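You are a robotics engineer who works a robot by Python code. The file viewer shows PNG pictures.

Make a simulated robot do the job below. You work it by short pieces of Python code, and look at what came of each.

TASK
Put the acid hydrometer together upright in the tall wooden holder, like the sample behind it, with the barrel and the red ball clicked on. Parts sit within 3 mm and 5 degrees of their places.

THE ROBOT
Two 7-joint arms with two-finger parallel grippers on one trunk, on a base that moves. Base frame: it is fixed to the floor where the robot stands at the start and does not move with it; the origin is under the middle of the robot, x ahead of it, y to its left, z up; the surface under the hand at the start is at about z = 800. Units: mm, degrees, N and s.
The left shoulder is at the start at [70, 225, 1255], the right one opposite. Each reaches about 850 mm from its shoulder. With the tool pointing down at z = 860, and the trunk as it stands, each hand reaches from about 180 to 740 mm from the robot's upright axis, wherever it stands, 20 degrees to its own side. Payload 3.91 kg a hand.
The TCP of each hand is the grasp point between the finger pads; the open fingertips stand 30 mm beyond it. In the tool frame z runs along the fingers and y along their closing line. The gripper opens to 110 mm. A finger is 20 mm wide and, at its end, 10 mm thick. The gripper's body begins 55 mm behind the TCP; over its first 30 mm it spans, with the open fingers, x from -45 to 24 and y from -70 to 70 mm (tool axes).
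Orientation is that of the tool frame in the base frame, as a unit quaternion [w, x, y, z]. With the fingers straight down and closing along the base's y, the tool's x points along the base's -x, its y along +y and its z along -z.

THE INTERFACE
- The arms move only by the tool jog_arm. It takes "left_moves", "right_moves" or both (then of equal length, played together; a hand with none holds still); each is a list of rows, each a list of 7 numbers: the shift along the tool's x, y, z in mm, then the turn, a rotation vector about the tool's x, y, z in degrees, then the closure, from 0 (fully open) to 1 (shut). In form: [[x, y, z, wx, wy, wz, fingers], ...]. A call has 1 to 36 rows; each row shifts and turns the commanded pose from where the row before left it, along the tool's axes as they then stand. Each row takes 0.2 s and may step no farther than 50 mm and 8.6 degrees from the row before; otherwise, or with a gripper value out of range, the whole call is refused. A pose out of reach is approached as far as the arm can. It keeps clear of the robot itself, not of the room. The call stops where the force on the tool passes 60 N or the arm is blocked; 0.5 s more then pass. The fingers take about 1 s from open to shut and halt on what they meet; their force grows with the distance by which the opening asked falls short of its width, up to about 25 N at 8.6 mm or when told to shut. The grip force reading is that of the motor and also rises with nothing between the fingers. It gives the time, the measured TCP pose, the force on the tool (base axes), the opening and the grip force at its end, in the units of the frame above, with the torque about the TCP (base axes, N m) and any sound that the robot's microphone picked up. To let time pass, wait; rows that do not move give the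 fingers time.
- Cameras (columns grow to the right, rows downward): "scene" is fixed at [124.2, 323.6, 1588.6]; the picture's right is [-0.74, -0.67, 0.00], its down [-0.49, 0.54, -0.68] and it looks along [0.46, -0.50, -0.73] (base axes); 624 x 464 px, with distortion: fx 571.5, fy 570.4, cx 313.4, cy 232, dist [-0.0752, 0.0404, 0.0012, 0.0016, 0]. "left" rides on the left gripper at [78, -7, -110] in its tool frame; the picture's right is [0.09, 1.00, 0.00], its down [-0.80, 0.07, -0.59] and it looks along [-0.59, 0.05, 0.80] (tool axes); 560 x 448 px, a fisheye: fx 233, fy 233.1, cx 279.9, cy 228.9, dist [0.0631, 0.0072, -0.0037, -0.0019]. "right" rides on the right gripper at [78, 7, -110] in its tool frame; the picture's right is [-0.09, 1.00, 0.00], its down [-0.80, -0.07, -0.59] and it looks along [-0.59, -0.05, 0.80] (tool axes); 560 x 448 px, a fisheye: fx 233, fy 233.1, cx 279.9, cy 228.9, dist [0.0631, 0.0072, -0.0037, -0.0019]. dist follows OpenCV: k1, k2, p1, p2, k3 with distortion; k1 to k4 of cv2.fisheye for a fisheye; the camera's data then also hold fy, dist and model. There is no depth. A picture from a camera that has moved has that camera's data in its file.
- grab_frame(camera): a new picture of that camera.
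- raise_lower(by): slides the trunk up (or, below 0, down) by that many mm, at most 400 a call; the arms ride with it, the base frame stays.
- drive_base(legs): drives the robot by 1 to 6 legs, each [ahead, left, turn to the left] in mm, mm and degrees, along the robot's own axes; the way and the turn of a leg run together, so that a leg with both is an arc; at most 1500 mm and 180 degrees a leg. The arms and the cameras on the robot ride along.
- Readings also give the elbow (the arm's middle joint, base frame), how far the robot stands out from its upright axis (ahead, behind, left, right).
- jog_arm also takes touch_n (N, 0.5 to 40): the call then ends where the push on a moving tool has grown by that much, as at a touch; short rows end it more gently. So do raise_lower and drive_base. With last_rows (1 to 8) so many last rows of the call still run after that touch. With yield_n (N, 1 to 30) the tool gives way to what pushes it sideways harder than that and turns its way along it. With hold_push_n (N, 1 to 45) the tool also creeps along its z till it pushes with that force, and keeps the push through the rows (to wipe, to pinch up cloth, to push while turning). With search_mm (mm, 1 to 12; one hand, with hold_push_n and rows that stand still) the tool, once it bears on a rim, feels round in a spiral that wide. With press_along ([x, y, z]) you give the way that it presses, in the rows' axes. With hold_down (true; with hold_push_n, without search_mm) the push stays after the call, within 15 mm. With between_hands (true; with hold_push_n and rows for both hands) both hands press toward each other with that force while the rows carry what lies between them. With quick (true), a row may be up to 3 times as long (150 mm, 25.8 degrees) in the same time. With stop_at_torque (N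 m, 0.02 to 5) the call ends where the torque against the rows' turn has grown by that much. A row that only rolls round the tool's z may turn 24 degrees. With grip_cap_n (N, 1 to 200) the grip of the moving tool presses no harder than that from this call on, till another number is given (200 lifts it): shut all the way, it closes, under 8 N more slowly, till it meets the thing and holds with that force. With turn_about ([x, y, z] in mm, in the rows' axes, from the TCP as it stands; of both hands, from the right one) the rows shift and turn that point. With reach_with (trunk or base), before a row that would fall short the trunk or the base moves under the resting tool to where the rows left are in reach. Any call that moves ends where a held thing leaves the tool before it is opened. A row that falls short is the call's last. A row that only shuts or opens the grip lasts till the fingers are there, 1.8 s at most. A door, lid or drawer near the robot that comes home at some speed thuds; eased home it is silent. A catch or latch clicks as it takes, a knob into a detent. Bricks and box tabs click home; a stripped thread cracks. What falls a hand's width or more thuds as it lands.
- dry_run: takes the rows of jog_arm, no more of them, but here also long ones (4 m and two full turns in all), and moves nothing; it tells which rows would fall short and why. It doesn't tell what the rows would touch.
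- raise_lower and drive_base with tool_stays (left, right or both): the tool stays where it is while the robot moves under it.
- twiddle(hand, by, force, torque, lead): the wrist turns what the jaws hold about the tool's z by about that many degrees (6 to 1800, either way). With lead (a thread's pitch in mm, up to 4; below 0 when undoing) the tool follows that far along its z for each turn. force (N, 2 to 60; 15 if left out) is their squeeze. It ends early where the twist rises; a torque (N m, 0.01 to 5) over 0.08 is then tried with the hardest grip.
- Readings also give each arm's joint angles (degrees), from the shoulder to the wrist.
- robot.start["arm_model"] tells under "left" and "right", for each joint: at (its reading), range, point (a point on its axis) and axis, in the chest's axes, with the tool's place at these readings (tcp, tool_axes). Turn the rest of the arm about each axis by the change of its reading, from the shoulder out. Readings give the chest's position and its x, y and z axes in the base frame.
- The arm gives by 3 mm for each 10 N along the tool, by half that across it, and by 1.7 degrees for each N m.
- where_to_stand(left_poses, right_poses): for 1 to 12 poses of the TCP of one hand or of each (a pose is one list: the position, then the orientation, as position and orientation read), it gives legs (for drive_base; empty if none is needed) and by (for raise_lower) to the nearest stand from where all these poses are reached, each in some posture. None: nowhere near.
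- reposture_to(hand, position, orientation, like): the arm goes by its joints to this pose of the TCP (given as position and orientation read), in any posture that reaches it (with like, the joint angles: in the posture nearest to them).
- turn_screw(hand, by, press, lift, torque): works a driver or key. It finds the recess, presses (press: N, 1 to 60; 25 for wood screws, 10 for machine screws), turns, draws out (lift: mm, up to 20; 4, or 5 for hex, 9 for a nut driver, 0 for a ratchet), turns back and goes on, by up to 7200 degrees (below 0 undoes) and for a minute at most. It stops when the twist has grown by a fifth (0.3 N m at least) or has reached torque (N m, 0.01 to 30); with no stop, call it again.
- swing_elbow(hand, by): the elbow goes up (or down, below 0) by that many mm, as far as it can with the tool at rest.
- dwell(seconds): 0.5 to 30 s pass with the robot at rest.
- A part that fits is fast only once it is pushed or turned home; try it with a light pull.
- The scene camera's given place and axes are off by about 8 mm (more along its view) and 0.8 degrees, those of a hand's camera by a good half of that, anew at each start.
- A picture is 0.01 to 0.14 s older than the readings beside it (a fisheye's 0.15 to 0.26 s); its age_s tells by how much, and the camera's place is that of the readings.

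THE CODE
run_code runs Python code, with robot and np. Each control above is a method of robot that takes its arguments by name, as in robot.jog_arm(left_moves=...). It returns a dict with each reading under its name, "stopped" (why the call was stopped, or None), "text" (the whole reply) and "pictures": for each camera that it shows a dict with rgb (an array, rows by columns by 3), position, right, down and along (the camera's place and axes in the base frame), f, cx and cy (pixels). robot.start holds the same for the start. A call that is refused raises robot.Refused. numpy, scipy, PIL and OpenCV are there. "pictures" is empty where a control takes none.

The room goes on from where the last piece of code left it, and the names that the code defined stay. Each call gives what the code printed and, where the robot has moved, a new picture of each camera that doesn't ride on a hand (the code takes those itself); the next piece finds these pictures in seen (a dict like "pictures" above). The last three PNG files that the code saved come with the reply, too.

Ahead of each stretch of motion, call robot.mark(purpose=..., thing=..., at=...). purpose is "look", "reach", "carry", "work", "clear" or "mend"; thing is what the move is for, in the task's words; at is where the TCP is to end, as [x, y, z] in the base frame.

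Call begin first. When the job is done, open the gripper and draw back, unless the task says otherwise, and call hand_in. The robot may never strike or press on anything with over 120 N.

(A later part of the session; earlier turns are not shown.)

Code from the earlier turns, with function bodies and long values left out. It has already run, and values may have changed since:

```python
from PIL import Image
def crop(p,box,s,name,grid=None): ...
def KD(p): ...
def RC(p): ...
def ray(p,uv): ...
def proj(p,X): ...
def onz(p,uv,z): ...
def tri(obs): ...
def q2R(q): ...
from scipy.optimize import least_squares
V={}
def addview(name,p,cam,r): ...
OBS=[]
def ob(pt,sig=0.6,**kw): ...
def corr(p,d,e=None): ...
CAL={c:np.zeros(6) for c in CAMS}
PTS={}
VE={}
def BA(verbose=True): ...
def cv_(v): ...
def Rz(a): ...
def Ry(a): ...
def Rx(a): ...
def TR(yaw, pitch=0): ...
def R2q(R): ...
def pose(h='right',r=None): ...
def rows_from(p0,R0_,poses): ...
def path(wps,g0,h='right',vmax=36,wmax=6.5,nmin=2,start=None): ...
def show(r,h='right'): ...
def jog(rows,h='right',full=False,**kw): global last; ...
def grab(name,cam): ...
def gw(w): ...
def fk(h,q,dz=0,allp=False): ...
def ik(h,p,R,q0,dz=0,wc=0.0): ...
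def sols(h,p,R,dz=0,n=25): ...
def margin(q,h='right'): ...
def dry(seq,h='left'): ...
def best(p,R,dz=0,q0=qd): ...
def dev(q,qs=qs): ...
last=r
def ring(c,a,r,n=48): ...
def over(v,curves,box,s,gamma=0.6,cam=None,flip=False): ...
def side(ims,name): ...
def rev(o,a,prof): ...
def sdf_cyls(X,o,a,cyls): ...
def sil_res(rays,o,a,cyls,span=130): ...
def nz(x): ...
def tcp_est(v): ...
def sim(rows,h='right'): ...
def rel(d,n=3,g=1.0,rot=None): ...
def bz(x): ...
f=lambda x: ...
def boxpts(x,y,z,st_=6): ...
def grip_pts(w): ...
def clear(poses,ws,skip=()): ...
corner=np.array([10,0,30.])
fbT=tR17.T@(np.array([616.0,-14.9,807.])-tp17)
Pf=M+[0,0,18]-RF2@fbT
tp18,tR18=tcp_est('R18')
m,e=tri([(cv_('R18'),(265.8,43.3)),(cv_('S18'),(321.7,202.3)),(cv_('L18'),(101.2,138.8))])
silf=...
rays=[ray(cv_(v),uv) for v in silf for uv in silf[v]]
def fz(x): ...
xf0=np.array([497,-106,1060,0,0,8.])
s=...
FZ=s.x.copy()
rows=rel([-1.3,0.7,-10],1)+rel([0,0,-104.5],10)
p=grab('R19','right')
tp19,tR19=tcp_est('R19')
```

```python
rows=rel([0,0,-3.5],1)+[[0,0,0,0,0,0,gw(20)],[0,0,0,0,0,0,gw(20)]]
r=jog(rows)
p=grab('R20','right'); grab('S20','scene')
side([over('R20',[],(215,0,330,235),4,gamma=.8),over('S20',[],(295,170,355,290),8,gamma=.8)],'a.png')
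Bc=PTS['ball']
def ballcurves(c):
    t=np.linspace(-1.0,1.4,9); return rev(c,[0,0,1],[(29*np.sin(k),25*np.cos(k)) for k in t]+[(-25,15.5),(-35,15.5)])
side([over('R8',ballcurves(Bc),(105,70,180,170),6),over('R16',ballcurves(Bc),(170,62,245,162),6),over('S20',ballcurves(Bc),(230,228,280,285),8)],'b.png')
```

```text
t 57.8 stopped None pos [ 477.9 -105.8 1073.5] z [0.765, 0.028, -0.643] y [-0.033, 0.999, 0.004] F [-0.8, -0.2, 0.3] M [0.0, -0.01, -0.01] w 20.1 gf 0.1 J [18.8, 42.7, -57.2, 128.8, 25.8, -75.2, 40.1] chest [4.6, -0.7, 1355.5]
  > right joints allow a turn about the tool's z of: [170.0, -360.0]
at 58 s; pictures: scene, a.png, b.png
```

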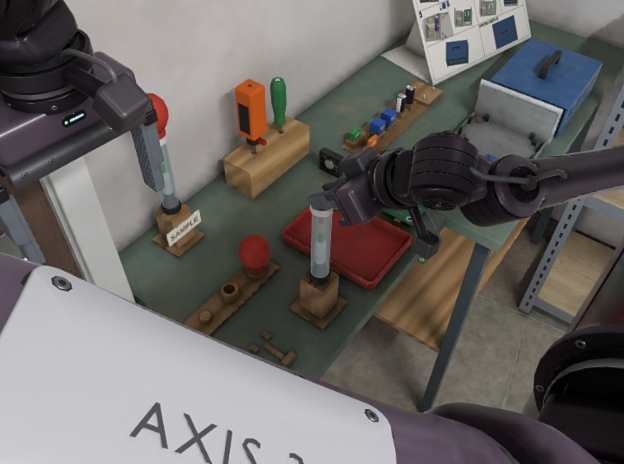

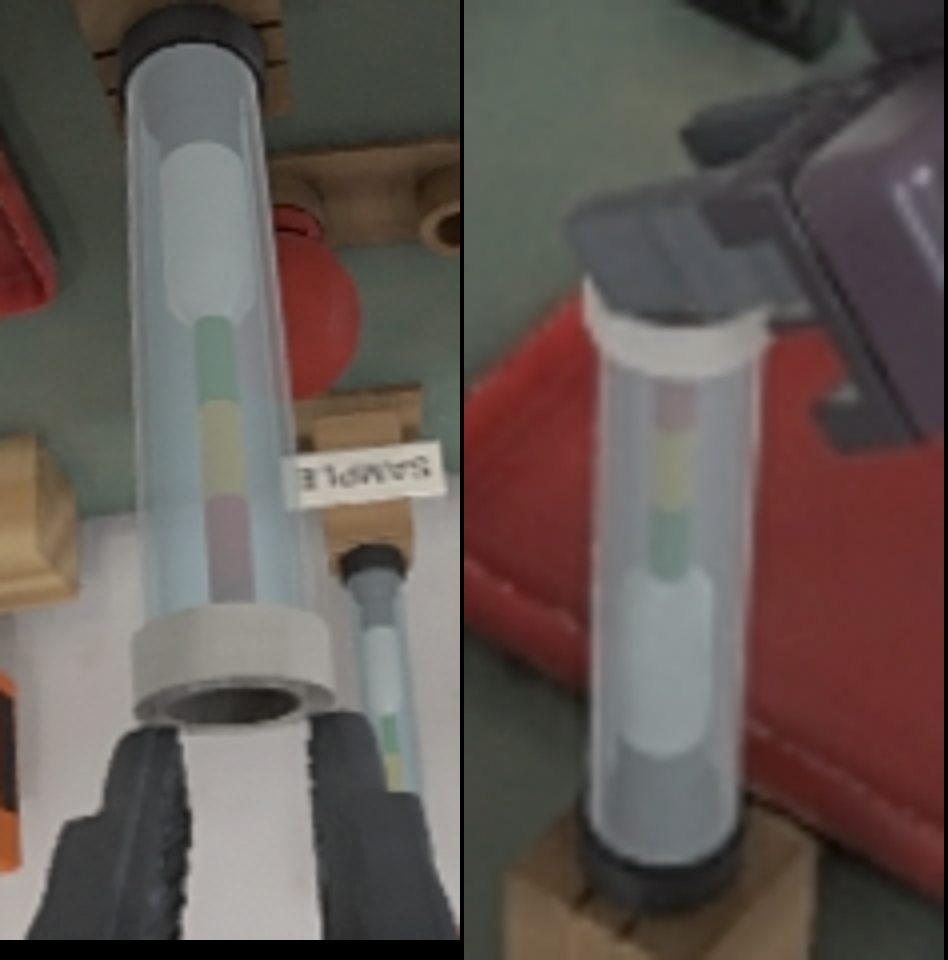

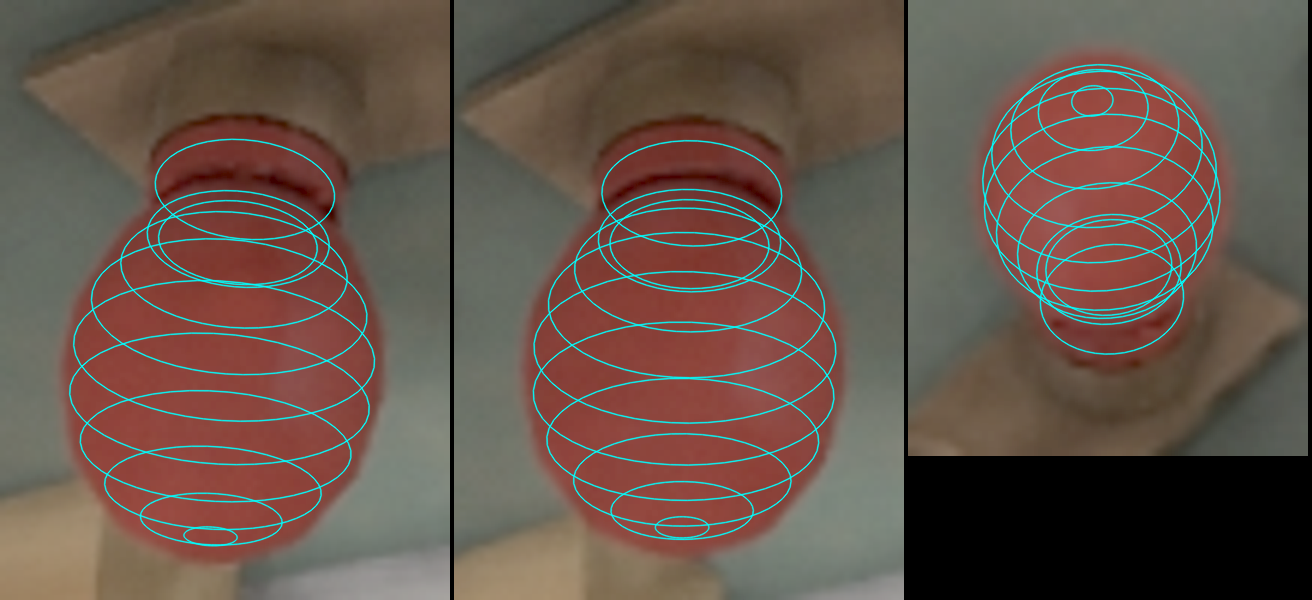

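```python
OBST={'asm':((496.5,-105.5,800),[(0,81,33),(81,244,17)]),'table':((700,-240,0),[(700,822,300)]),'sample':((760,-65,800),[(0,300,27),(0,80,45)]),'tools':((735,-215,800),[(0,215,30)]),'ball':((624,-82,800),[(0,35,17),(35,95,27)])}
def mind(p_,R_,w,skip=('ball',)):
    X=np.concatenate(list(grip_pts(w).values())); Xw=p_+X@R_.T
    return {n:round(float(sdf_cyls(Xw,np.array(o,float),np.array([0,0,1.]),cy).min())) for n,(o,cy) in OBST.items() if n not in skip}
qn=np.array(last['right_joint angles'])
for pit in (25,35,45):
    for yaw in (-50,-40,55,65,75,85):
        R_=TR(yaw,pit); p_=Bc-12*R_[:,2]
        q,e=best(p_,R_,dz=100,q0=qn); pts=fk('right',q,100,True)[2]
        seg=np.concatenate([np.linspace(pts[3],pts[4],12),np.linspace(pts[4],pts[5],4)])
        d=sdf_cyls(seg,np.array([496.5,-105.5,800]),np.array([0,0,1.]),[(0,244,17)]).min()
        print(pit,yaw,mind(p_,R_,72),q.round(0),round(e,1),'arm axis dist',round(d))
```

```text
25 -50 {'asm': 21, 'table': 19, 'sample': 45, 'tools': 131} [ 40.  -1. -45.  46.  -7. -77.  95.] 0.0 arm axis dist 29
25 -40 {'asm': 8, 'table': 19, 'sample': 49, 'tools': 124} [ 38.   2. -46.  52. -10. -74.  89.] 0.0 arm axis dist 23
25 55 {'asm': 0, 'table': 19, 'sample': 49, 'tools': 62} [ 52.  18. -62.  47. -53. -17.  41.] 0.0 arm axis dist 74
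25 65 {'asm': 14, 'table': 19, 'sample': 45, 'tools': 52} [ 60.  16. -76.  41. -53.  -3.  39.] 0.0 arm axis dist 89
25 75 {'asm': 25, 'table': 19, 'sample': 38, 'tools': 38} [ 66.  12. -91.  34. -52.  12.  36.] 0.0 arm axis dist 104
25 85 {'asm': 33, 'table': 19, 'sample': 34, 'tools': 29} [  70.    6. -110.   27.  -47.   31.   37.] 0.0 arm axis dist 113
35 -50 {'asm': 21, 'table': 19, 'sample': 44, 'tools': 129} [ 42.  -1. -58.  45.   4. -77.  95.] 0.0 arm axis dist 43
35 -40 {'asm': 8, 'table': 19, 'sample': 48, 'tools': 122} [ 39.   3. -58.  53.   5. -74.  86.] 0.0 arm axis dist 37
35 55 {'asm': -1, 'table': 19, 'sample': 47, 'tools': 62} [ 49.  24. -66.  55. -43.  -8.  42.] 0.0 arm axis dist 77
35 65 {'asm': 14, 'table': 19, 'sample': 44, 'tools': 52} [ 56.  22. -75.  47. -46.   4.  38.] 0.0 arm axis dist 96
35 75 {'asm': 24, 'table': 19, 'sample': 43, 'tools': 37} [ 62.  17. -86.  37. -47.  18.  32.] 0.0 arm axis dist 114
35 85 {'asm': 31, 'table': 19, 'sample': 39, 'tools': 21} [  68.   10. -108.   28.  -40.   38.   36.] 0.0 arm axis dist 122
45 -50 {'asm': 12, 'table': 20, 'sample': 43, 'tools': 128} [ 44.  -3. -71.  41.  10. -78.  99.] 0.0 arm axis dist 63
45 -40 {'asm': 8, 'table': 20, 'sample': 47, 'tools': 121} [ 41.   3. -72.  50.  16. -74.  87.] 0.0 arm axis dist 63
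45 55 {'asm': -1, 'table': 20, 'sample': 46, 'tools': 62} [ 43.  27. -62.  57. -36.  -0.  38.] 0.0 arm axis dist 87
45 65 {'asm': 11, 'table': 20, 'sample': 43, 'tools': 52} [ 51.  25. -71.  48. -40.  12.  33.] 0.0 arm axis dist 108
45 75 {'asm': 15, 'table': 20, 'sample': 42, 'tools': 37} [ 59.  19. -84.  36. -41.  27.  30.] 0.0 arm axis dist 129
45 85 {'asm': 27, 'table': 20, 'sample': 41, 'tools': 17} [  65.   12. -110.   26.  -28.   48.   41.] 0.0 arm axis dist 126
at 58 s; pictures: none, as the robot has not moved
```

```python
print('sample ball',tri([(cv_('R18'),(312.7,178)),(cv_('S0'),(150.5,114)),(cv_('R1'),(334.3,243))]))
print('sample flange',tri([(cv_('R18'),(302.7,92)),(cv_('R16'),(289.5,180.5)),(cv_('R5'),(291.5,65.5)),(cv_('R1'),(326.5,144.5))]))
print('orange top',tri([(cv_('S0'),(249.8,85.5)),(cv_('R1'),(223.5,222.5)),(cv_('R5'),(185,158.5)),(cv_('L0'),(82,285))]))
print('green top',tri([(cv_('S0'),(278,79.5)),(cv_('R5'),(146,149.5)),(cv_('R16'),(158.5,255))]))
print('block corner',tri([(cv_('S0'),(251.5,176)),(cv_('R8'),(119.5,186.5)),(cv_('R16'),(191.5,185.5))]))
print('sign',tri([(cv_('R8'),(188.7,173.5)),(cv_('R16'),(259,165.7)),(cv_('R1'),(306.3,130.5))]))
```

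```text
sample ball (array([ 786.49,  -40.14, 1084.65]), [array([-0.1, -0.3]), array([-0.2, -0. ]), array([0. , 0.2])])
sample flange (array([786.37, -39.31, 887.99]), [array([0.1, 0.2]), array([-0.3,  0. ]), array([-0.1, -0.1]), array([ 0.2, -0.1])])
orange top (array([ 806.  , -253.78, 1024.9 ]), [array([-1.8,  0.9]), array([ 0.7, -1. ]), array([ 0.8, -1.8]), array([-3.8,  0.5])])
green top (array([ 818.35, -337.53,  995.01]), [array([-1.1,  0.5]), array([-0.8, -0.1]), array([-0.3,  0.7])])
block corner (array([ 755.57, -198.35,  876.93]), [array([-1.4,  0.3]), array([-0.7,  1.7]), array([-0.9, -1.5])])
sign (array([769.56, -81.26, 863.15]), [array([0.1, 0.2]), array([-0. ,  0.4]), array([-0. , -0.4])])
at 58 s; pictures: none, as the robot has not moved
```

```python
OBST['sample']=((786,-40,800),[(0,320,28),(0,80,48)]); OBST['tools']=((800,-250,800),[(0,230,30),(0,80,65)])
RBl=TR(78,30); Bc=np.array([623.9,-81.9,862.]); TBl=Bc-12*RBl[:,2]
p0,R0c=pose()
wps=[(p0+[2,-3,22],TR(4,49),gw(26)),(np.array([535,-150,1100]),TR(42,42),gw(55)),(np.array([605,-145,1015]),TR(74,32),gw(76)),(TBl-62*RBl[:,2],RBl,gw(76))]
rowsB=path(wps,gw(20),vmax=32,wmax=7.5)
ps=sim(rowsB); clear(ps+[(TBl-30*RBl[:,2],RBl),(TBl,RBl)],[110*(1-r_[6]) for r_ in rowsB]+[76,72])
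for (p_,R_) in ps: print(p_.round(0),end=' ')
RBs=TR(35,30)
nxt=[(TBl,RBl,1),(TBl+[0,0,40],RBl,1),(np.array([605,-115,1050]),TR(70,30),1),(np.array([550,-115,1130]),TR(50,30),1),(np.array([491,-109,1130]),RBs,1),(np.array([491,-109,1095]),RBs,1)]
print(len(rowsB),robot.dry_run(right_moves=rowsB+rows_from(*ps[-1],nxt))['text'])
for y_ in (20,35,50,65,78):
    print(y_,best((491,-109,1130),TR(y_,30),dz=100,q0=qn), best((491,-109,1130),TR(y_,40),dz=100,q0=qn))
```

```text
('fing', 'asm') (np.float64(13.1), [479.0, -107.0, 1084.0])
('fing', 'table') (np.float64(19.4), [623.0, -88.0, 872.0])
('fing', 'ball') (np.float64(8.9), [623.0, -88.0, 872.0])
('body', 'asm') (np.float64(27.7), [612.0, -138.0, 983.0])
('body', 'ball') (np.float64(24.9), [623.0, -88.0, 872.0])
[ 479. -107. 1084.] [ 481. -110. 1096.] [ 487. -118. 1098.] [ 497. -128. 1099.] [ 508. -138. 1100.] [ 521. -146. 1100.] [ 534. -150. 1100.] [ 548. -150. 1095.] [ 566. -149. 1080.] [ 584. -148. 1058.] [ 598. -146. 1033.] [ 606. -144. 1009.] [ 612. -138.  983.] [ 615. -128.  952.] [ 616. -120.  933.] [ 616. -118.  926.] 16 every row is in reach
20 (array([  12.1 ,    4.19,  -22.44,  123.76,   26.93, -104.77,  -20.83]), np.float64(0.005381017575476074)) (array([  7.19,   4.36, -25.53, 127.44,  44.42, -93.13, -36.06]), np.float64(0.0029837314054571113))
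35 (array([  12.54,   -1.6 ,  -17.71,  121.9 ,   35.36, -108.53,  -47.96]), np.float64(0.0065919807182655615)) (array([   8.46,   -5.9 ,  -17.4 ,  124.77,   53.88, -100.42,  -68.45]), np.float64(0.004499817912402723))
50 (array([  14.55,   -6.39,  -12.31,  118.78,   37.54, -114.44,  -68.88]), np.float64(0.008939973334120322)) (array([ 64.53,  59.69, -64.34, 120.24, -58.58, -12.41,  90.51]), np.float64(0.006368989740675335))
65 (array([  13.91,  -23.  ,    2.95,  116.47,    8.66, -115.  ,  -72.3 ]), np.float64(13.947231470792937)) (array([ 68.  ,  59.51, -67.28, 114.38, -58.75,   0.92,  75.56]), np.float64(0.027559136904273477))
78 (array([ 97.06,  52.39, -97.73, 107.66, -58.29,  14.28,  71.56]), np.float64(0.0023232099144545985)) (array([ 81.36,  58.51, -82.6 , 108.73, -55.64,  14.14,  65.23]), np.float64(0.013964581001603622))
at 58 s; pictures: scene
```

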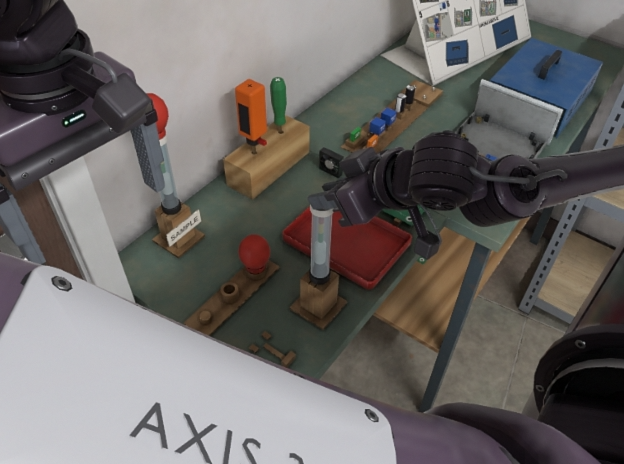

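```python
robot.mark(purpose='reach',thing='red ball',at=[float(x) for x in TBl])
r=jog(rowsB,grip_cap_n=200)
p=grab('R21','right'); grab('S21','scene'); grab('L21','left')
Image.fromarray(p['rgb']).resize((1120,896),Image.LANCZOS).save('a.png')
def bcurves(c):
    t=np.linspace(-1.0,1.4,7); return rev(c,[0,0,1],[(33*np.sin(k),26.7*np.cos(k)) for k in t]+[(-30.5,16),(-40.5,16)])
side([over('R21',bcurves(Bc),(215,90,335,230),6)],'b.png')
qn=np.array(last['right_joint angles'])
for pp in (pose()[0],TBl):
    q,e=ik('right',pp,RBl,qn,100); pts=fk('right',q,100,True)[2]
    seg=np.concatenate([np.linspace(pts[3],pts[4],12),np.linspace(pts[4],pts[5],4)])
    print(q,sdf_cyls(seg,np.array([496.5,-105.5,800]),np.array([0,0,1.]),[(0,244,17)]).min())
```

```text
t 64.0 stopped None pos [ 618.5 -118.5  926.8] z [0.106, 0.49, -0.865] y [-0.979, 0.204, -0.005] F [-0.2, 0.0, -0.3] M [0.01, -0.01, 0.0] w 76.3 gf 0.1 J [57.0, 22.2, -57.4, 46.0, -67.7, -5.8, 19.1] chest [6.4, 0.9, 1356.0]
  > right joints allow a turn about the tool's z of: [230.0, -250.0]
[ 58.17  20.71 -57.99  42.34 -67.76  -4.94  18.05] 138.53227372699425
[ 60.04   8.74 -65.26  21.89 -60.52   2.2   11.49] 113.2513653170925
at 64 s; pictures: scene, a.png, b.png
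```

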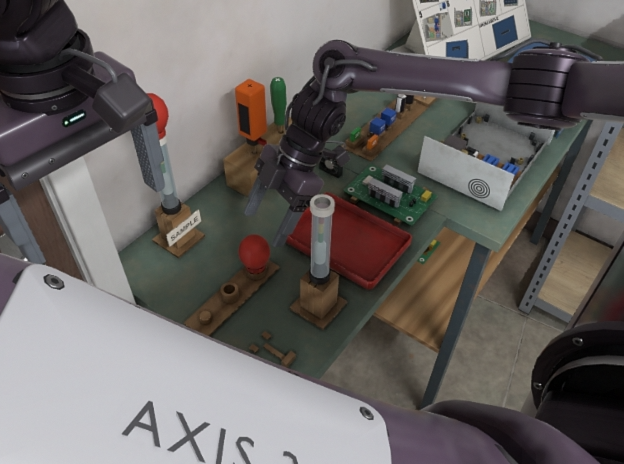

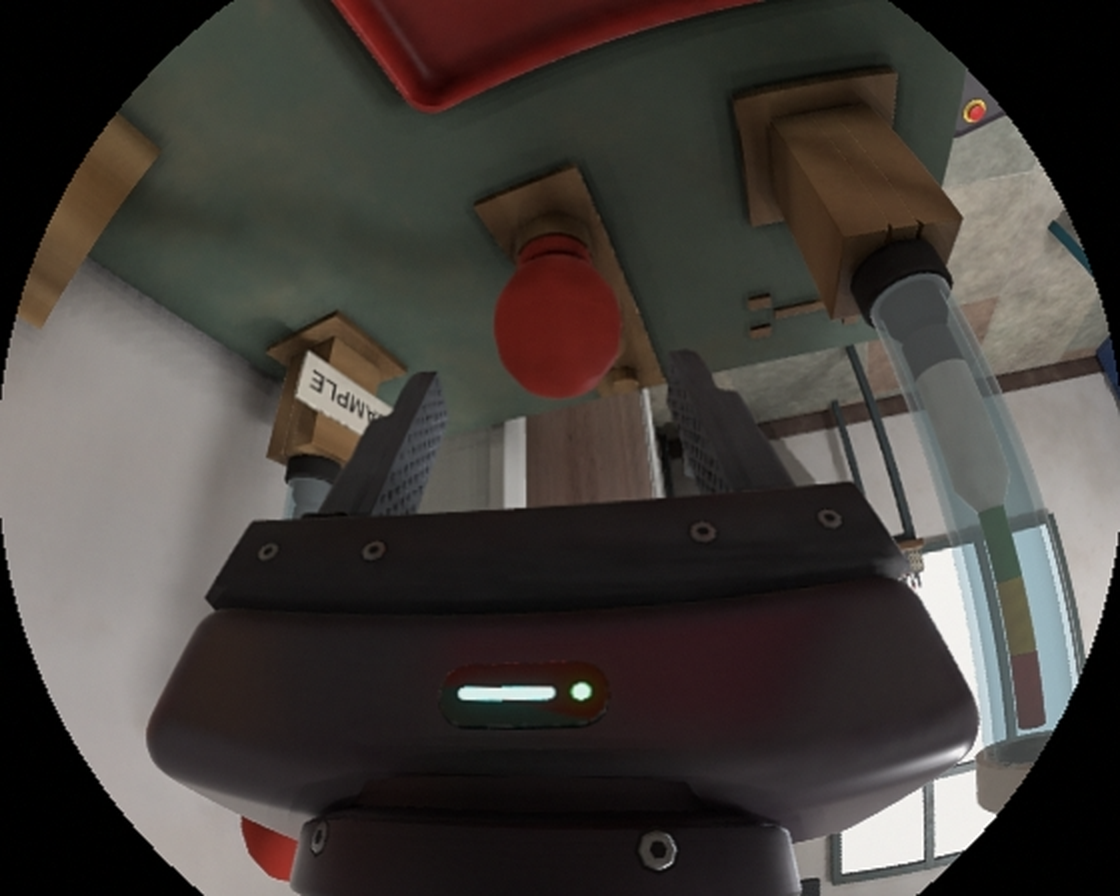

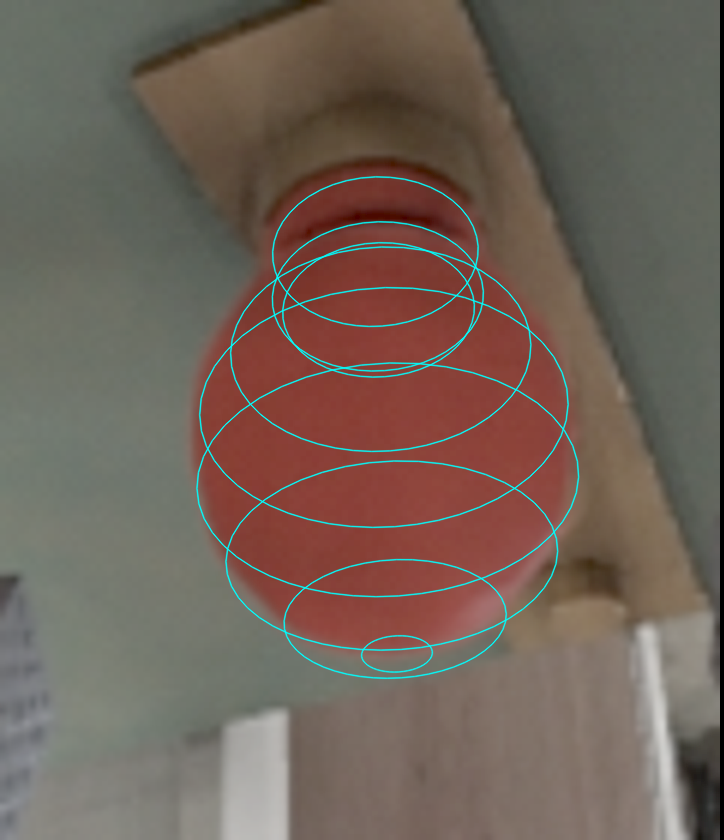

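```python
p=V['R21']['p']
crop(p,(225,70,335,205),7,'a.png',5)
crop(p,(355,25,495,175),7,'b.png',5)
c=cv_('R21')
for n in ('rkNR','rkNL','hbNR','hbNL','hbFL','htNR','htFR','htFL','htNL','s3','s4','ball'): print(n,proj(c,PTS[n])[0])
print(tcp_est('R21')[0],pose()[0])
```

```text
rkNR [286.91  85.16]
rkNL [331.85 192.18]
hbNR [446.63  35.5 ]
hbNL [439.52 101.78]
hbFL [376.92 117.26]
htNR [480.4  110.26]
htFR [420.64 121.18]
htFL [414.88 162.46]
htNL [464.76 152.37]
s3 [459.45 114.13]
s4 [443.78 116.96]
ball [278.84 165.05]
[ 618.92 -118.08  926.78] [ 618.5 -118.5  926.8]
at 64 s; pictures: a.png, b.png
```

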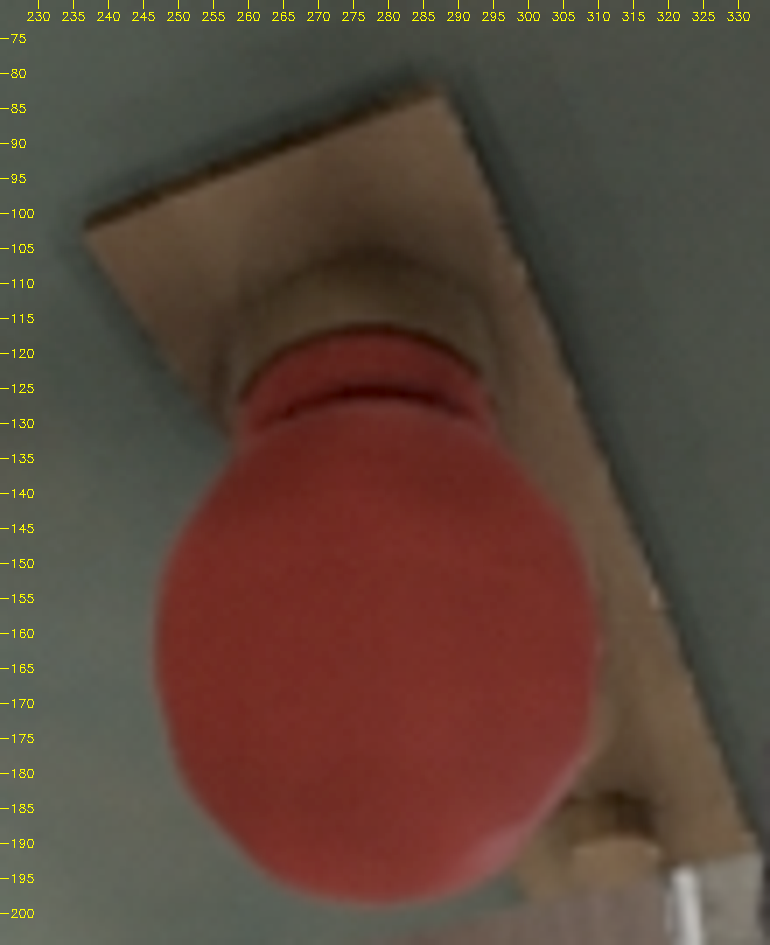

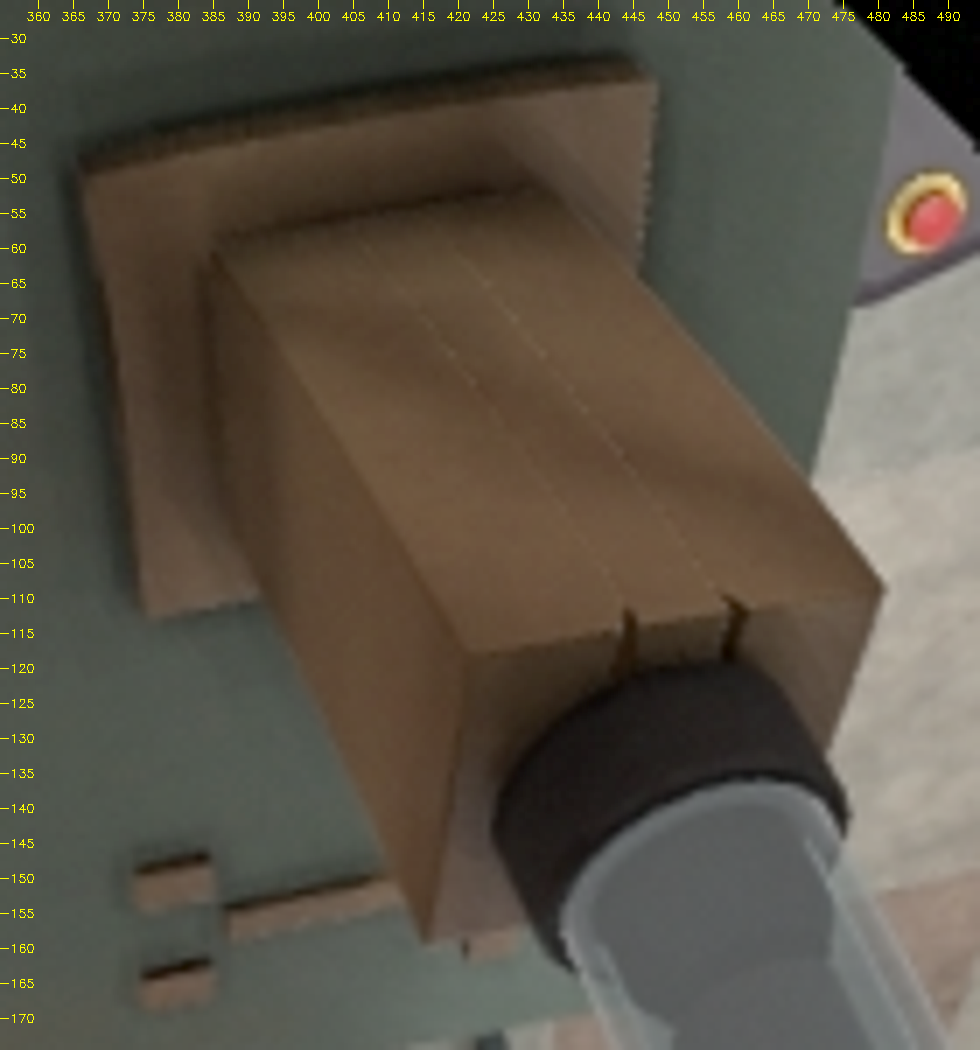

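```python
ob('rkNR',R21=(287.6,82.7)); ob('hbNR',R21=(448.3,36)); ob('hbFL',R21=(375.5,113)); ob('htNR',0.5,R21=(481,108.5)); ob('htFR',0.5,R21=(421.5,118)); ob('htFL',0.5,R21=(415.3,159.3))
ob('s3',0.6,R21=(460,111.5)); ob('s4',0.6,R21=(444.4,113.5)); ob('ball',0.8,R21=(278.3,162))
BA(False); print(CAL['right'],VE['R21'],PTS['ball'],PTS['hole'])
def local_shift(v,pts):
    c=cv_(v)
    def f(d):
        q=dict(c); q['position']=c['position']+d
        return np.concatenate([(proj(q,PTS[o[1]])[0]-o[2])/o[3] for o in OBS if o[0]==v and o[1] in pts])
    s=least_squares(f,np.zeros(3),loss='soft_l1'); return s.x,s.fun
d,e=local_shift('R21',('rkNR','htNR','htFR','htFL','s3','s4','ball','hbNR')); print(d,e.round(1))
tp21,tR21=tcp_est('R21'); tp21c=V['R21']['p']['position']+VE['R21'][:3]+d-tR21@[77.4,7.9,-110.5]; print(tp21,tp21c)
Bc=PTS['ball'].copy(); Bc[2]=862; TBl=Bc-12*RBl[:,2]
rows=path([(TBl,RBl,gw(70))],gw(76),vmax=17,start=(tp21c,tR21))
r=jog(rows+[[0,0,0,0,0,0,1.0]])
p=grab('R22','right'); grab('S22','scene'); grab('L22','left')
tp22,tR22=tcp_est('R22'); print(tp22,TBl,tp22+tp21c-tp21)
side([over('R22',bcurves(Bc),(200,90,350,265),5)],'a.png')
```

```text
[ 1.76  4.38  2.2   0.19 -0.16 -0.16] [ 0.36  0.58  0.87 -0.08  0.02  0.01] [624.44 -82.7  860.79] [ 496.49 -105.28  881.11]
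[ 0.18 -0.16  0.29] [ 0.2  0.2 -0.  -0.5 -0.  -1.5 -0.2  0.2  0.2  0.8  0.  -0.3 -0.2  0.7  0.5  0.1]
[ 618.92 -118.08  926.78] [ 619.89 -117.23  927.91]
t 67.4 stopped None pos [621.  -90.3 869.5] z [0.104, 0.486, -0.868] y [-0.978, 0.211, 0.001] F [1.1, -0.1, 0.1] M [0.04, -0.13, -0.02] w 51.9 gf 24.6 J [57.2, 12.1, -61.5, 28.8, -60.7, -2.1, 12.2] chest [7.0, -0.1, 1355.9]
  > right joints allow a turn about the tool's z of: [240.0, -250.0]
[621.71 -90.35 869.51] [623.19 -88.57 872.39] [622.67 -89.5  870.64]
at 67 s; pictures: scene, a.png
```

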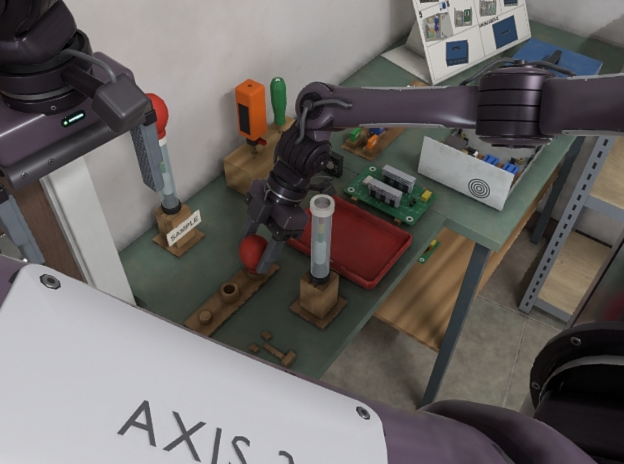

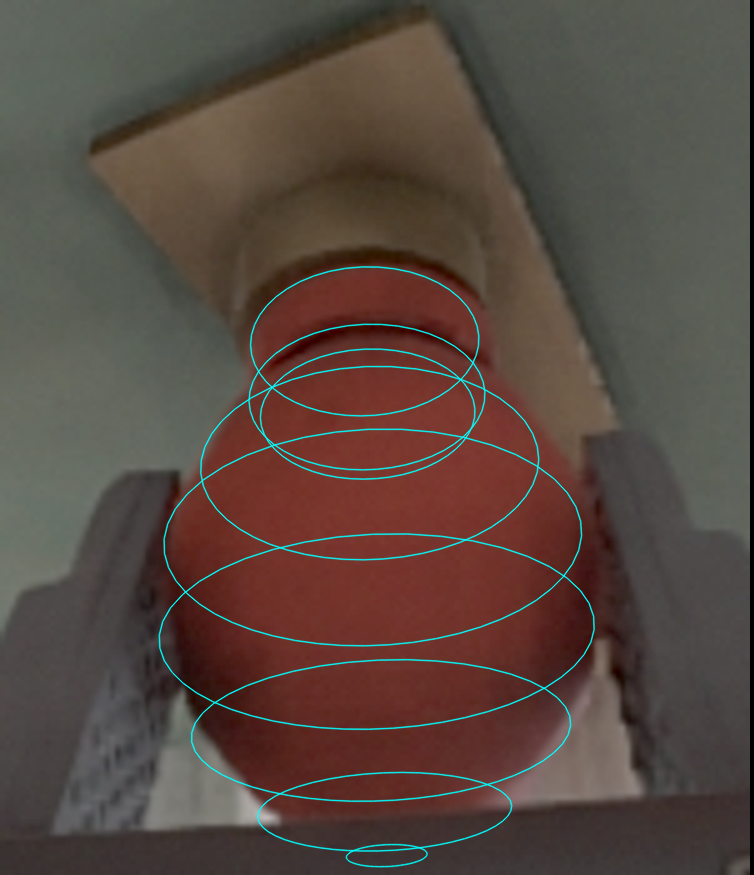

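```python
ballT=tR22.T@(np.array([624.0,-82.7,861.8])-(tp22+tp21c-tp21)); print(ballT)
M=np.array([496.0,-106.0,1044.])
RK=Rz(-13)@tR22
Pk=M+[0,0,68]-RK@ballT
wps=[(tp22+[0,0,30],tR22,1),(np.array([608,-100,1030]),Rz(-2)@tR22,1),(np.array([555,-108,1120]),Rz(-8)@tR22,1),(Pk+[10,0,7],RK,1),(Pk,RK,1)]
rows=path(wps,1.0,vmax=30)
ps=sim(rows); clear(ps,[52]*len(ps),skip=('ball',))
for p_,R_ in ps: print(p_.round(0),'plug',(p_+R_@ballT-[0,0,54]).round(0))
d=robot.dry_run(right_moves=rows+rows_from(*ps[-1],[(Pk-[0,0,32],RK,1)]))['text']; print(d)
```

```text
[-1.61  0.13 11.12]
('fing', 'asm') (np.float64(43.7), [583.0, -105.0, 1094.0])
('fing', 'table') (np.float64(24.4), [621.0, -90.0, 877.0])
('body', 'asm') (np.float64(19.6), [612.0, -98.0, 1009.0])
[621. -90. 877.] plug [623. -84. 815.]
[622. -90. 897.] plug [623. -84. 834.]
[621. -91. 925.] plug [622. -84. 862.]
[619. -93. 953.] plug [620. -86. 891.]
[616. -95. 982.] plug [617. -89. 919.]
[ 612.  -98. 1009.] plug [613. -91. 947.]
[ 607. -100. 1036.] plug [608. -94. 973.]
[ 597. -103. 1065.] plug [ 599.  -96. 1002.]
[ 583. -105. 1094.] plug [ 584.  -98. 1031.]
[ 565. -107. 1115.] plug [ 567. -100. 1052.]
[ 543. -109. 1123.] plug [ 545. -103. 1060.]
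[ 513. -112. 1127.] plug [ 516. -106. 1065.]
[ 498. -112. 1125.] plug [ 500. -106. 1062.]
[ 493. -112. 1121.] plug [ 496. -106. 1058.]
every row is in reach
at 67 s; pictures: scene
```

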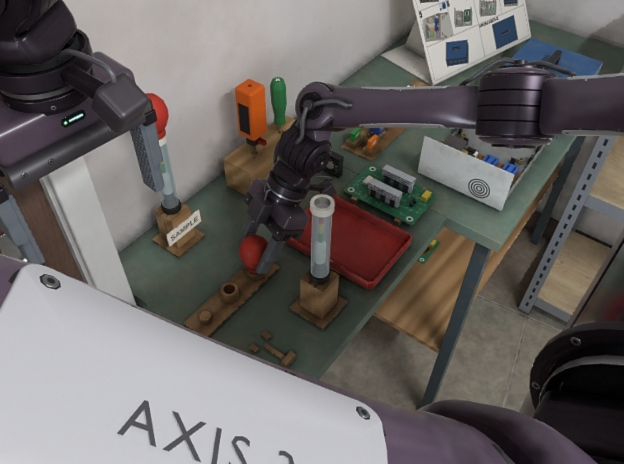

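```python
robot.mark(purpose='carry',thing='red ball onto the barrel',at=[float(Pk[0]),float(Pk[1]),float(Pk[2]-27)])
r=jog(rows)
p=grab('R23','right'); grab('S23','scene'); grab('L23','left')
tp23,tR23=tcp_est('R23'); print(tp23,tp23+tR23@ballT)
crop(p,(215,60,335,200),7,'a.png',5)
crop(V['S23']['p'],(290,135,360,230),11,'b.png',5)
crop(V['L23']['p'],(50,115,125,185),12,'c.png',5)
```

```text
t 71.2 stopped None pos [ 492.6 -112.7 1121.9] z [0.211, 0.45, -0.868] y [-0.906, 0.423, -0.0] F [-0.4, 0.3, 0.0] M [0.02, 0.01, 0.02] w 51.9 gf 24.8 J [72.2, 53.0, -68.2, 111.3, -71.1, -2.5, 79.4] chest [5.7, -0.6, 1356.9]
  > right joints allow a turn about the tool's z of: [90.0, -260.0]
[ 493.31 -112.66 1121.75] [ 496.13 -106.33 1112.9 ]
at 71 s; pictures: scene, a.png, b.png, c.png
```

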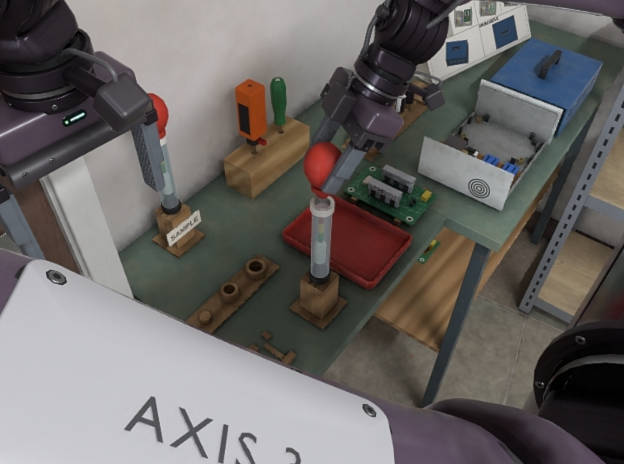

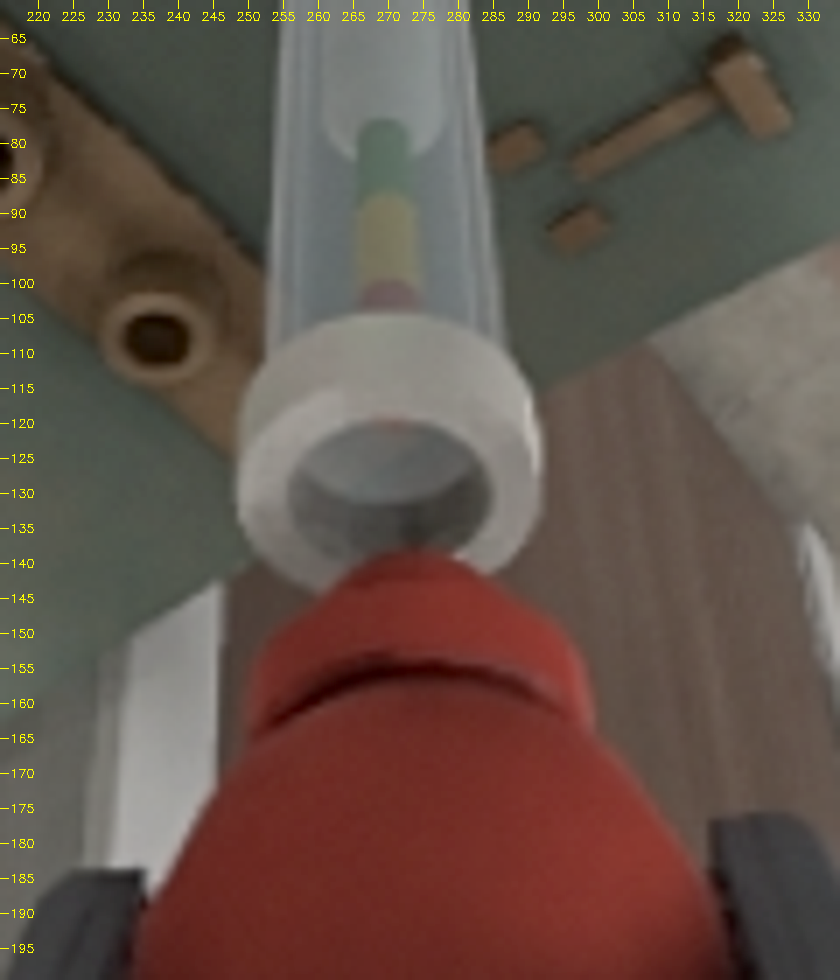

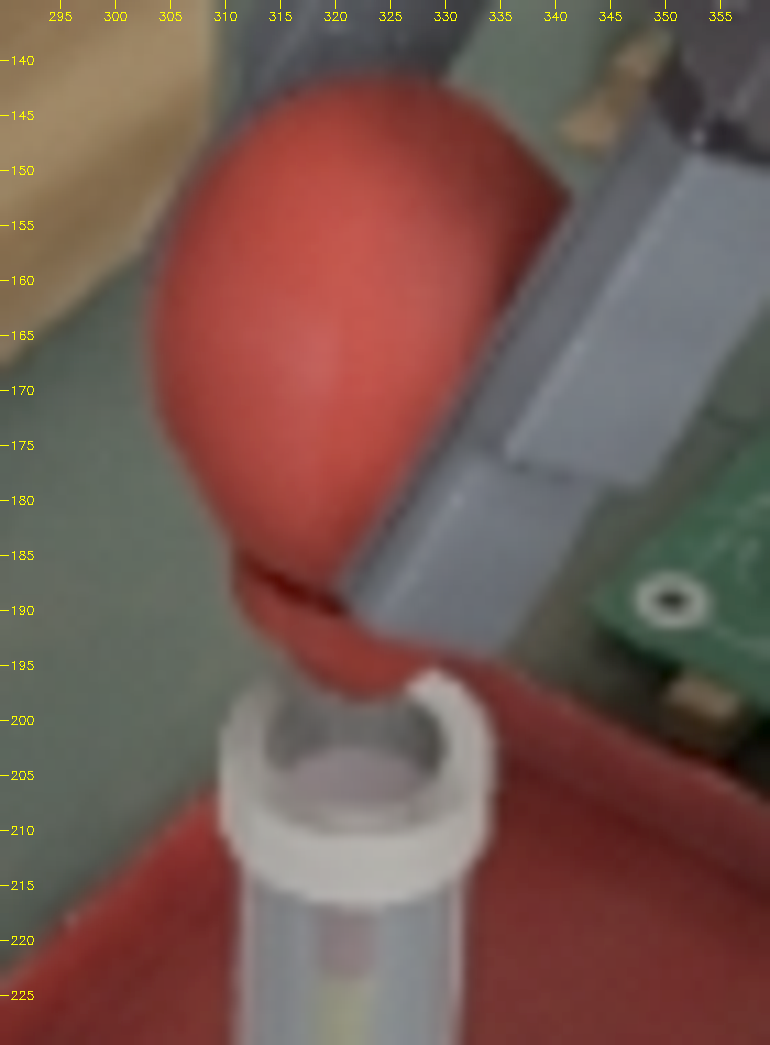

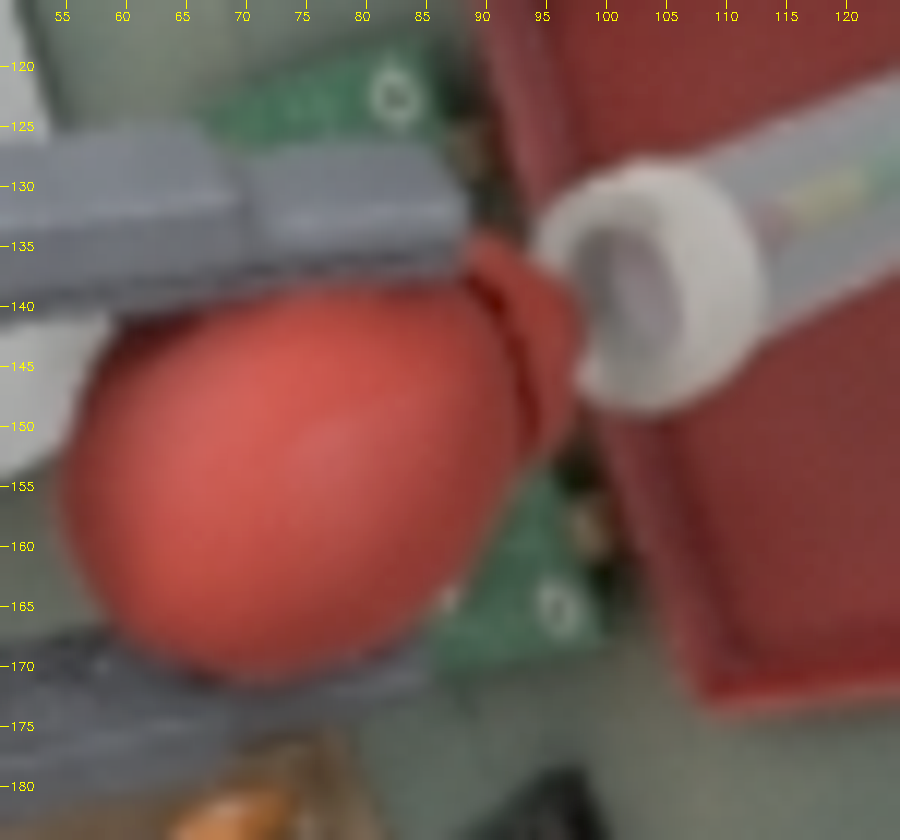

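```python
def sdf_ball(X,o,a,prm):
    rp,lp,rn,hn,zc,ea,ec=prm
    d=X-o; z=d@a; r=np.linalg.norm(d-np.outer(z,a),axis=1)
    s1=sdf_cyls(X,o,a,[(-lp,0,rp),(-lp+4,0,rp+1.5),(0,hn,rn)])
    k0=np.hypot(r/ea,(z-zc)/ec); k1=np.hypot(r/ea**2,(z-zc)/ec**2)
    return np.minimum(s1,k0*(k0-1)/np.maximum(k1,1e-9))
silk={'R23':[(273.5,137.8),(266,139.7),(281,139.5),(250.3,156),(252,151),(258,146),(289,144),(297,151),(299.3,159),(245,173),(238,184.5),(306,171),(314,182)],
'S23':[(322.3,198.3),(317,196),(327,196.6),(310.4,187),(312,191.5),(303,165),(305,176),(308.5,150),(315,143.3),(325,141),(334,144.5),(340,151)],
'L23':[(98.5,142),(97,138.5),(97.7,146.5),(95,152),(90,133.7),(54.3,155),(57,145),(58.5,165),(71,171.7),(81,168.5),(89,160)]}
rays=[ray(cv_(v),uv) for v in silk for uv in silk[v]]
m,e=tri([(cv_('R23'),(270.2,130)),(cv_('S23'),(321.7,202.3)),(cv_('L23'),(101.3,138.9))]); print('mouth',m,e)
pr0=np.array([9,12,16.3,10,40.6,26.7,33])
def kres(x,rays):
    a=np.array([x[3]/100,x[4]/100,1]); a/=np.linalg.norm(a); res=[]
    for O,D in rays:
        t0=(x[:3]-O)@D; t=t0+np.arange(-90,90,0.25); res.append(sdf_ball(O+np.outer(t,D),x[:3],a,x[5:]).min())
    return np.r_[res,(x[5:]-pr0)*0.6,x[3:5]*0.02]
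s=least_squares(kres,np.r_[496,-106,1072,0.1,0.1,pr0],args=(rays,),loss='soft_l1',f_scale=.5)
print(s.x,s.fun[:len(rays)].round(1)); KZ=s.x.copy(); print(np.sqrt(np.diag(np.linalg.inv(s.jac.T@s.jac)))*0.5)
ak=np.array([KZ[3]/100,KZ[4]/100,1]); ak/=np.linalg.norm(ak)
tipk=KZ[:3]-KZ[6]*ak; print('tip',tipk,'offset',tipk-m,'tilt deg',np.degrees(np.arccos(ak[2])))
def kcurves(o,a,prm):
    rp,lp,rn,hn,zc,ea,ec=prm
    return rev(o,a,[(-lp,rp),(0,rn),(hn,rn)]+[(zc+ec*np.sin(k),ea*np.cos(k)) for k in np.linspace(-.8,1.3,6)])
cuk=kcurves(KZ[:3],ak,KZ[5:])+rev(m,[0,0,1],[(0,11),(0,16.8)])
side([over('R23',cuk,(225,100,325,200),5),over('S23',cuk,(295,135,350,220),7),over('L23',cuk,(50,120,120,180),7)],'a.png')
```

```text
mouth [ 497.34 -106.47 1043.13] [array([ 0.9, -0.8]), array([-0.3, -0.4]), array([0. , 0.1])]
[ 495.58 -105.78 1072.48    0.04   -0.87    8.31   11.96   16.49   10.     39.57   26.35   31.57] [-0.5 -0.1 -0.6  0.6  0.4 -0.2 -0.3 -0.2  0.3  0.   0.1 -0.2 -0.1  0.8  0.3  0.3 -0.3  0.2 -0.1  1.  -1.5 -0.5 -0.2 -0.6 -0.6 -0.5 -0.6 -0.5 -0.6  0.1  0.7
  0.4  0.1  1.7  0.6 -0.7]
[0.26 0.29 0.66 0.95 1.14 0.4  0.55 0.26 0.83 0.78 0.31 0.92]
tip [ 495.57 -105.67 1060.53] offset [-1.77  0.8  17.4 ] tilt deg 0.4994707789024487
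at 71 s; pictures: a.png
```

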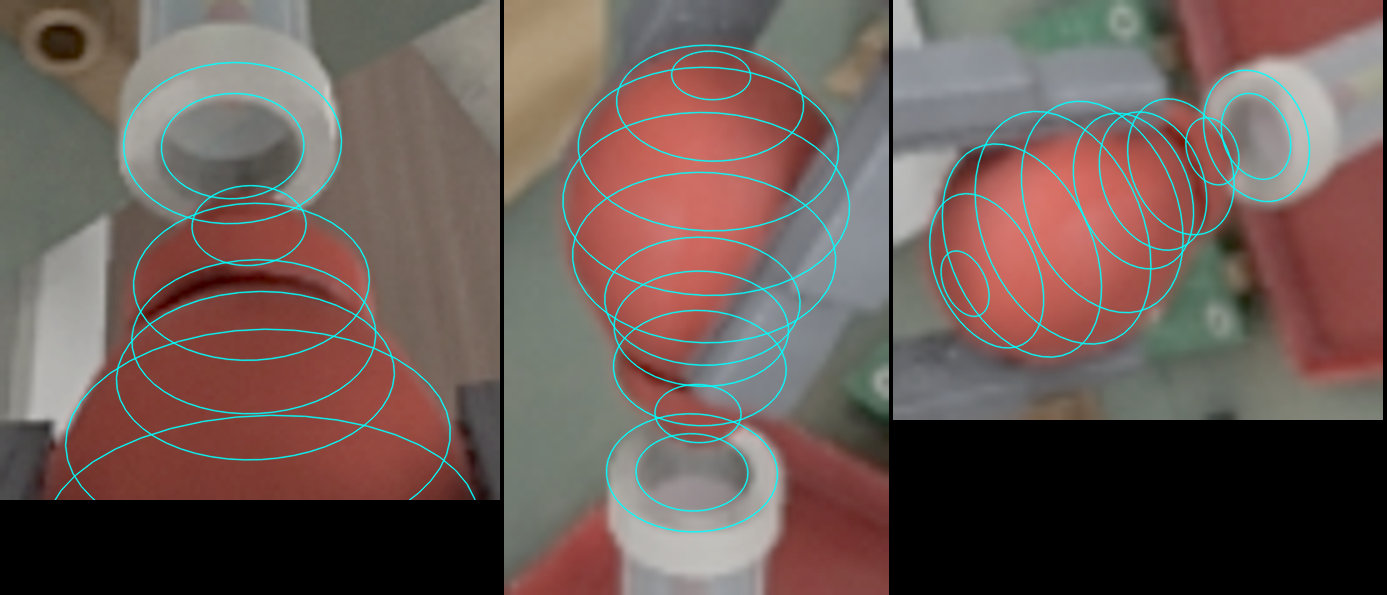

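```python
r=jog(rel([1.4,-0.5,-13],3))
p=grab('R24','right'); grab('S24','scene'); grab('L24','left')
tp24,tR24=tcp_est('R24'); print(tp24-tp23)
side([over('R24',[],(230,95,320,185),6,gamma=.75),over('S24',[],(300,175,345,225),11,gamma=.75)],'a.png')
crop(V['L24']['p'],(75,120,125,165),14,'b.png',5)
```

```text
t 72.2 stopped None pos [ 493.4 -113.6 1110. ] z [0.211, 0.45, -0.868] y [-0.906, 0.423, -0.0] F [0.6, -0.2, -0.5] M [-0.03, 0.01, -0.01] w 51.9 gf 24.9 J [70.7, 53.0, -68.9, 110.7, -69.5, -3.6, 78.1] chest [5.4, -0.7, 1356.9]
  > right joints allow a turn about the tool's z of: [100.0, -260.0]
[  0.3  -1.  -12.2]
at 72 s; pictures: scene, a.png, b.png
```

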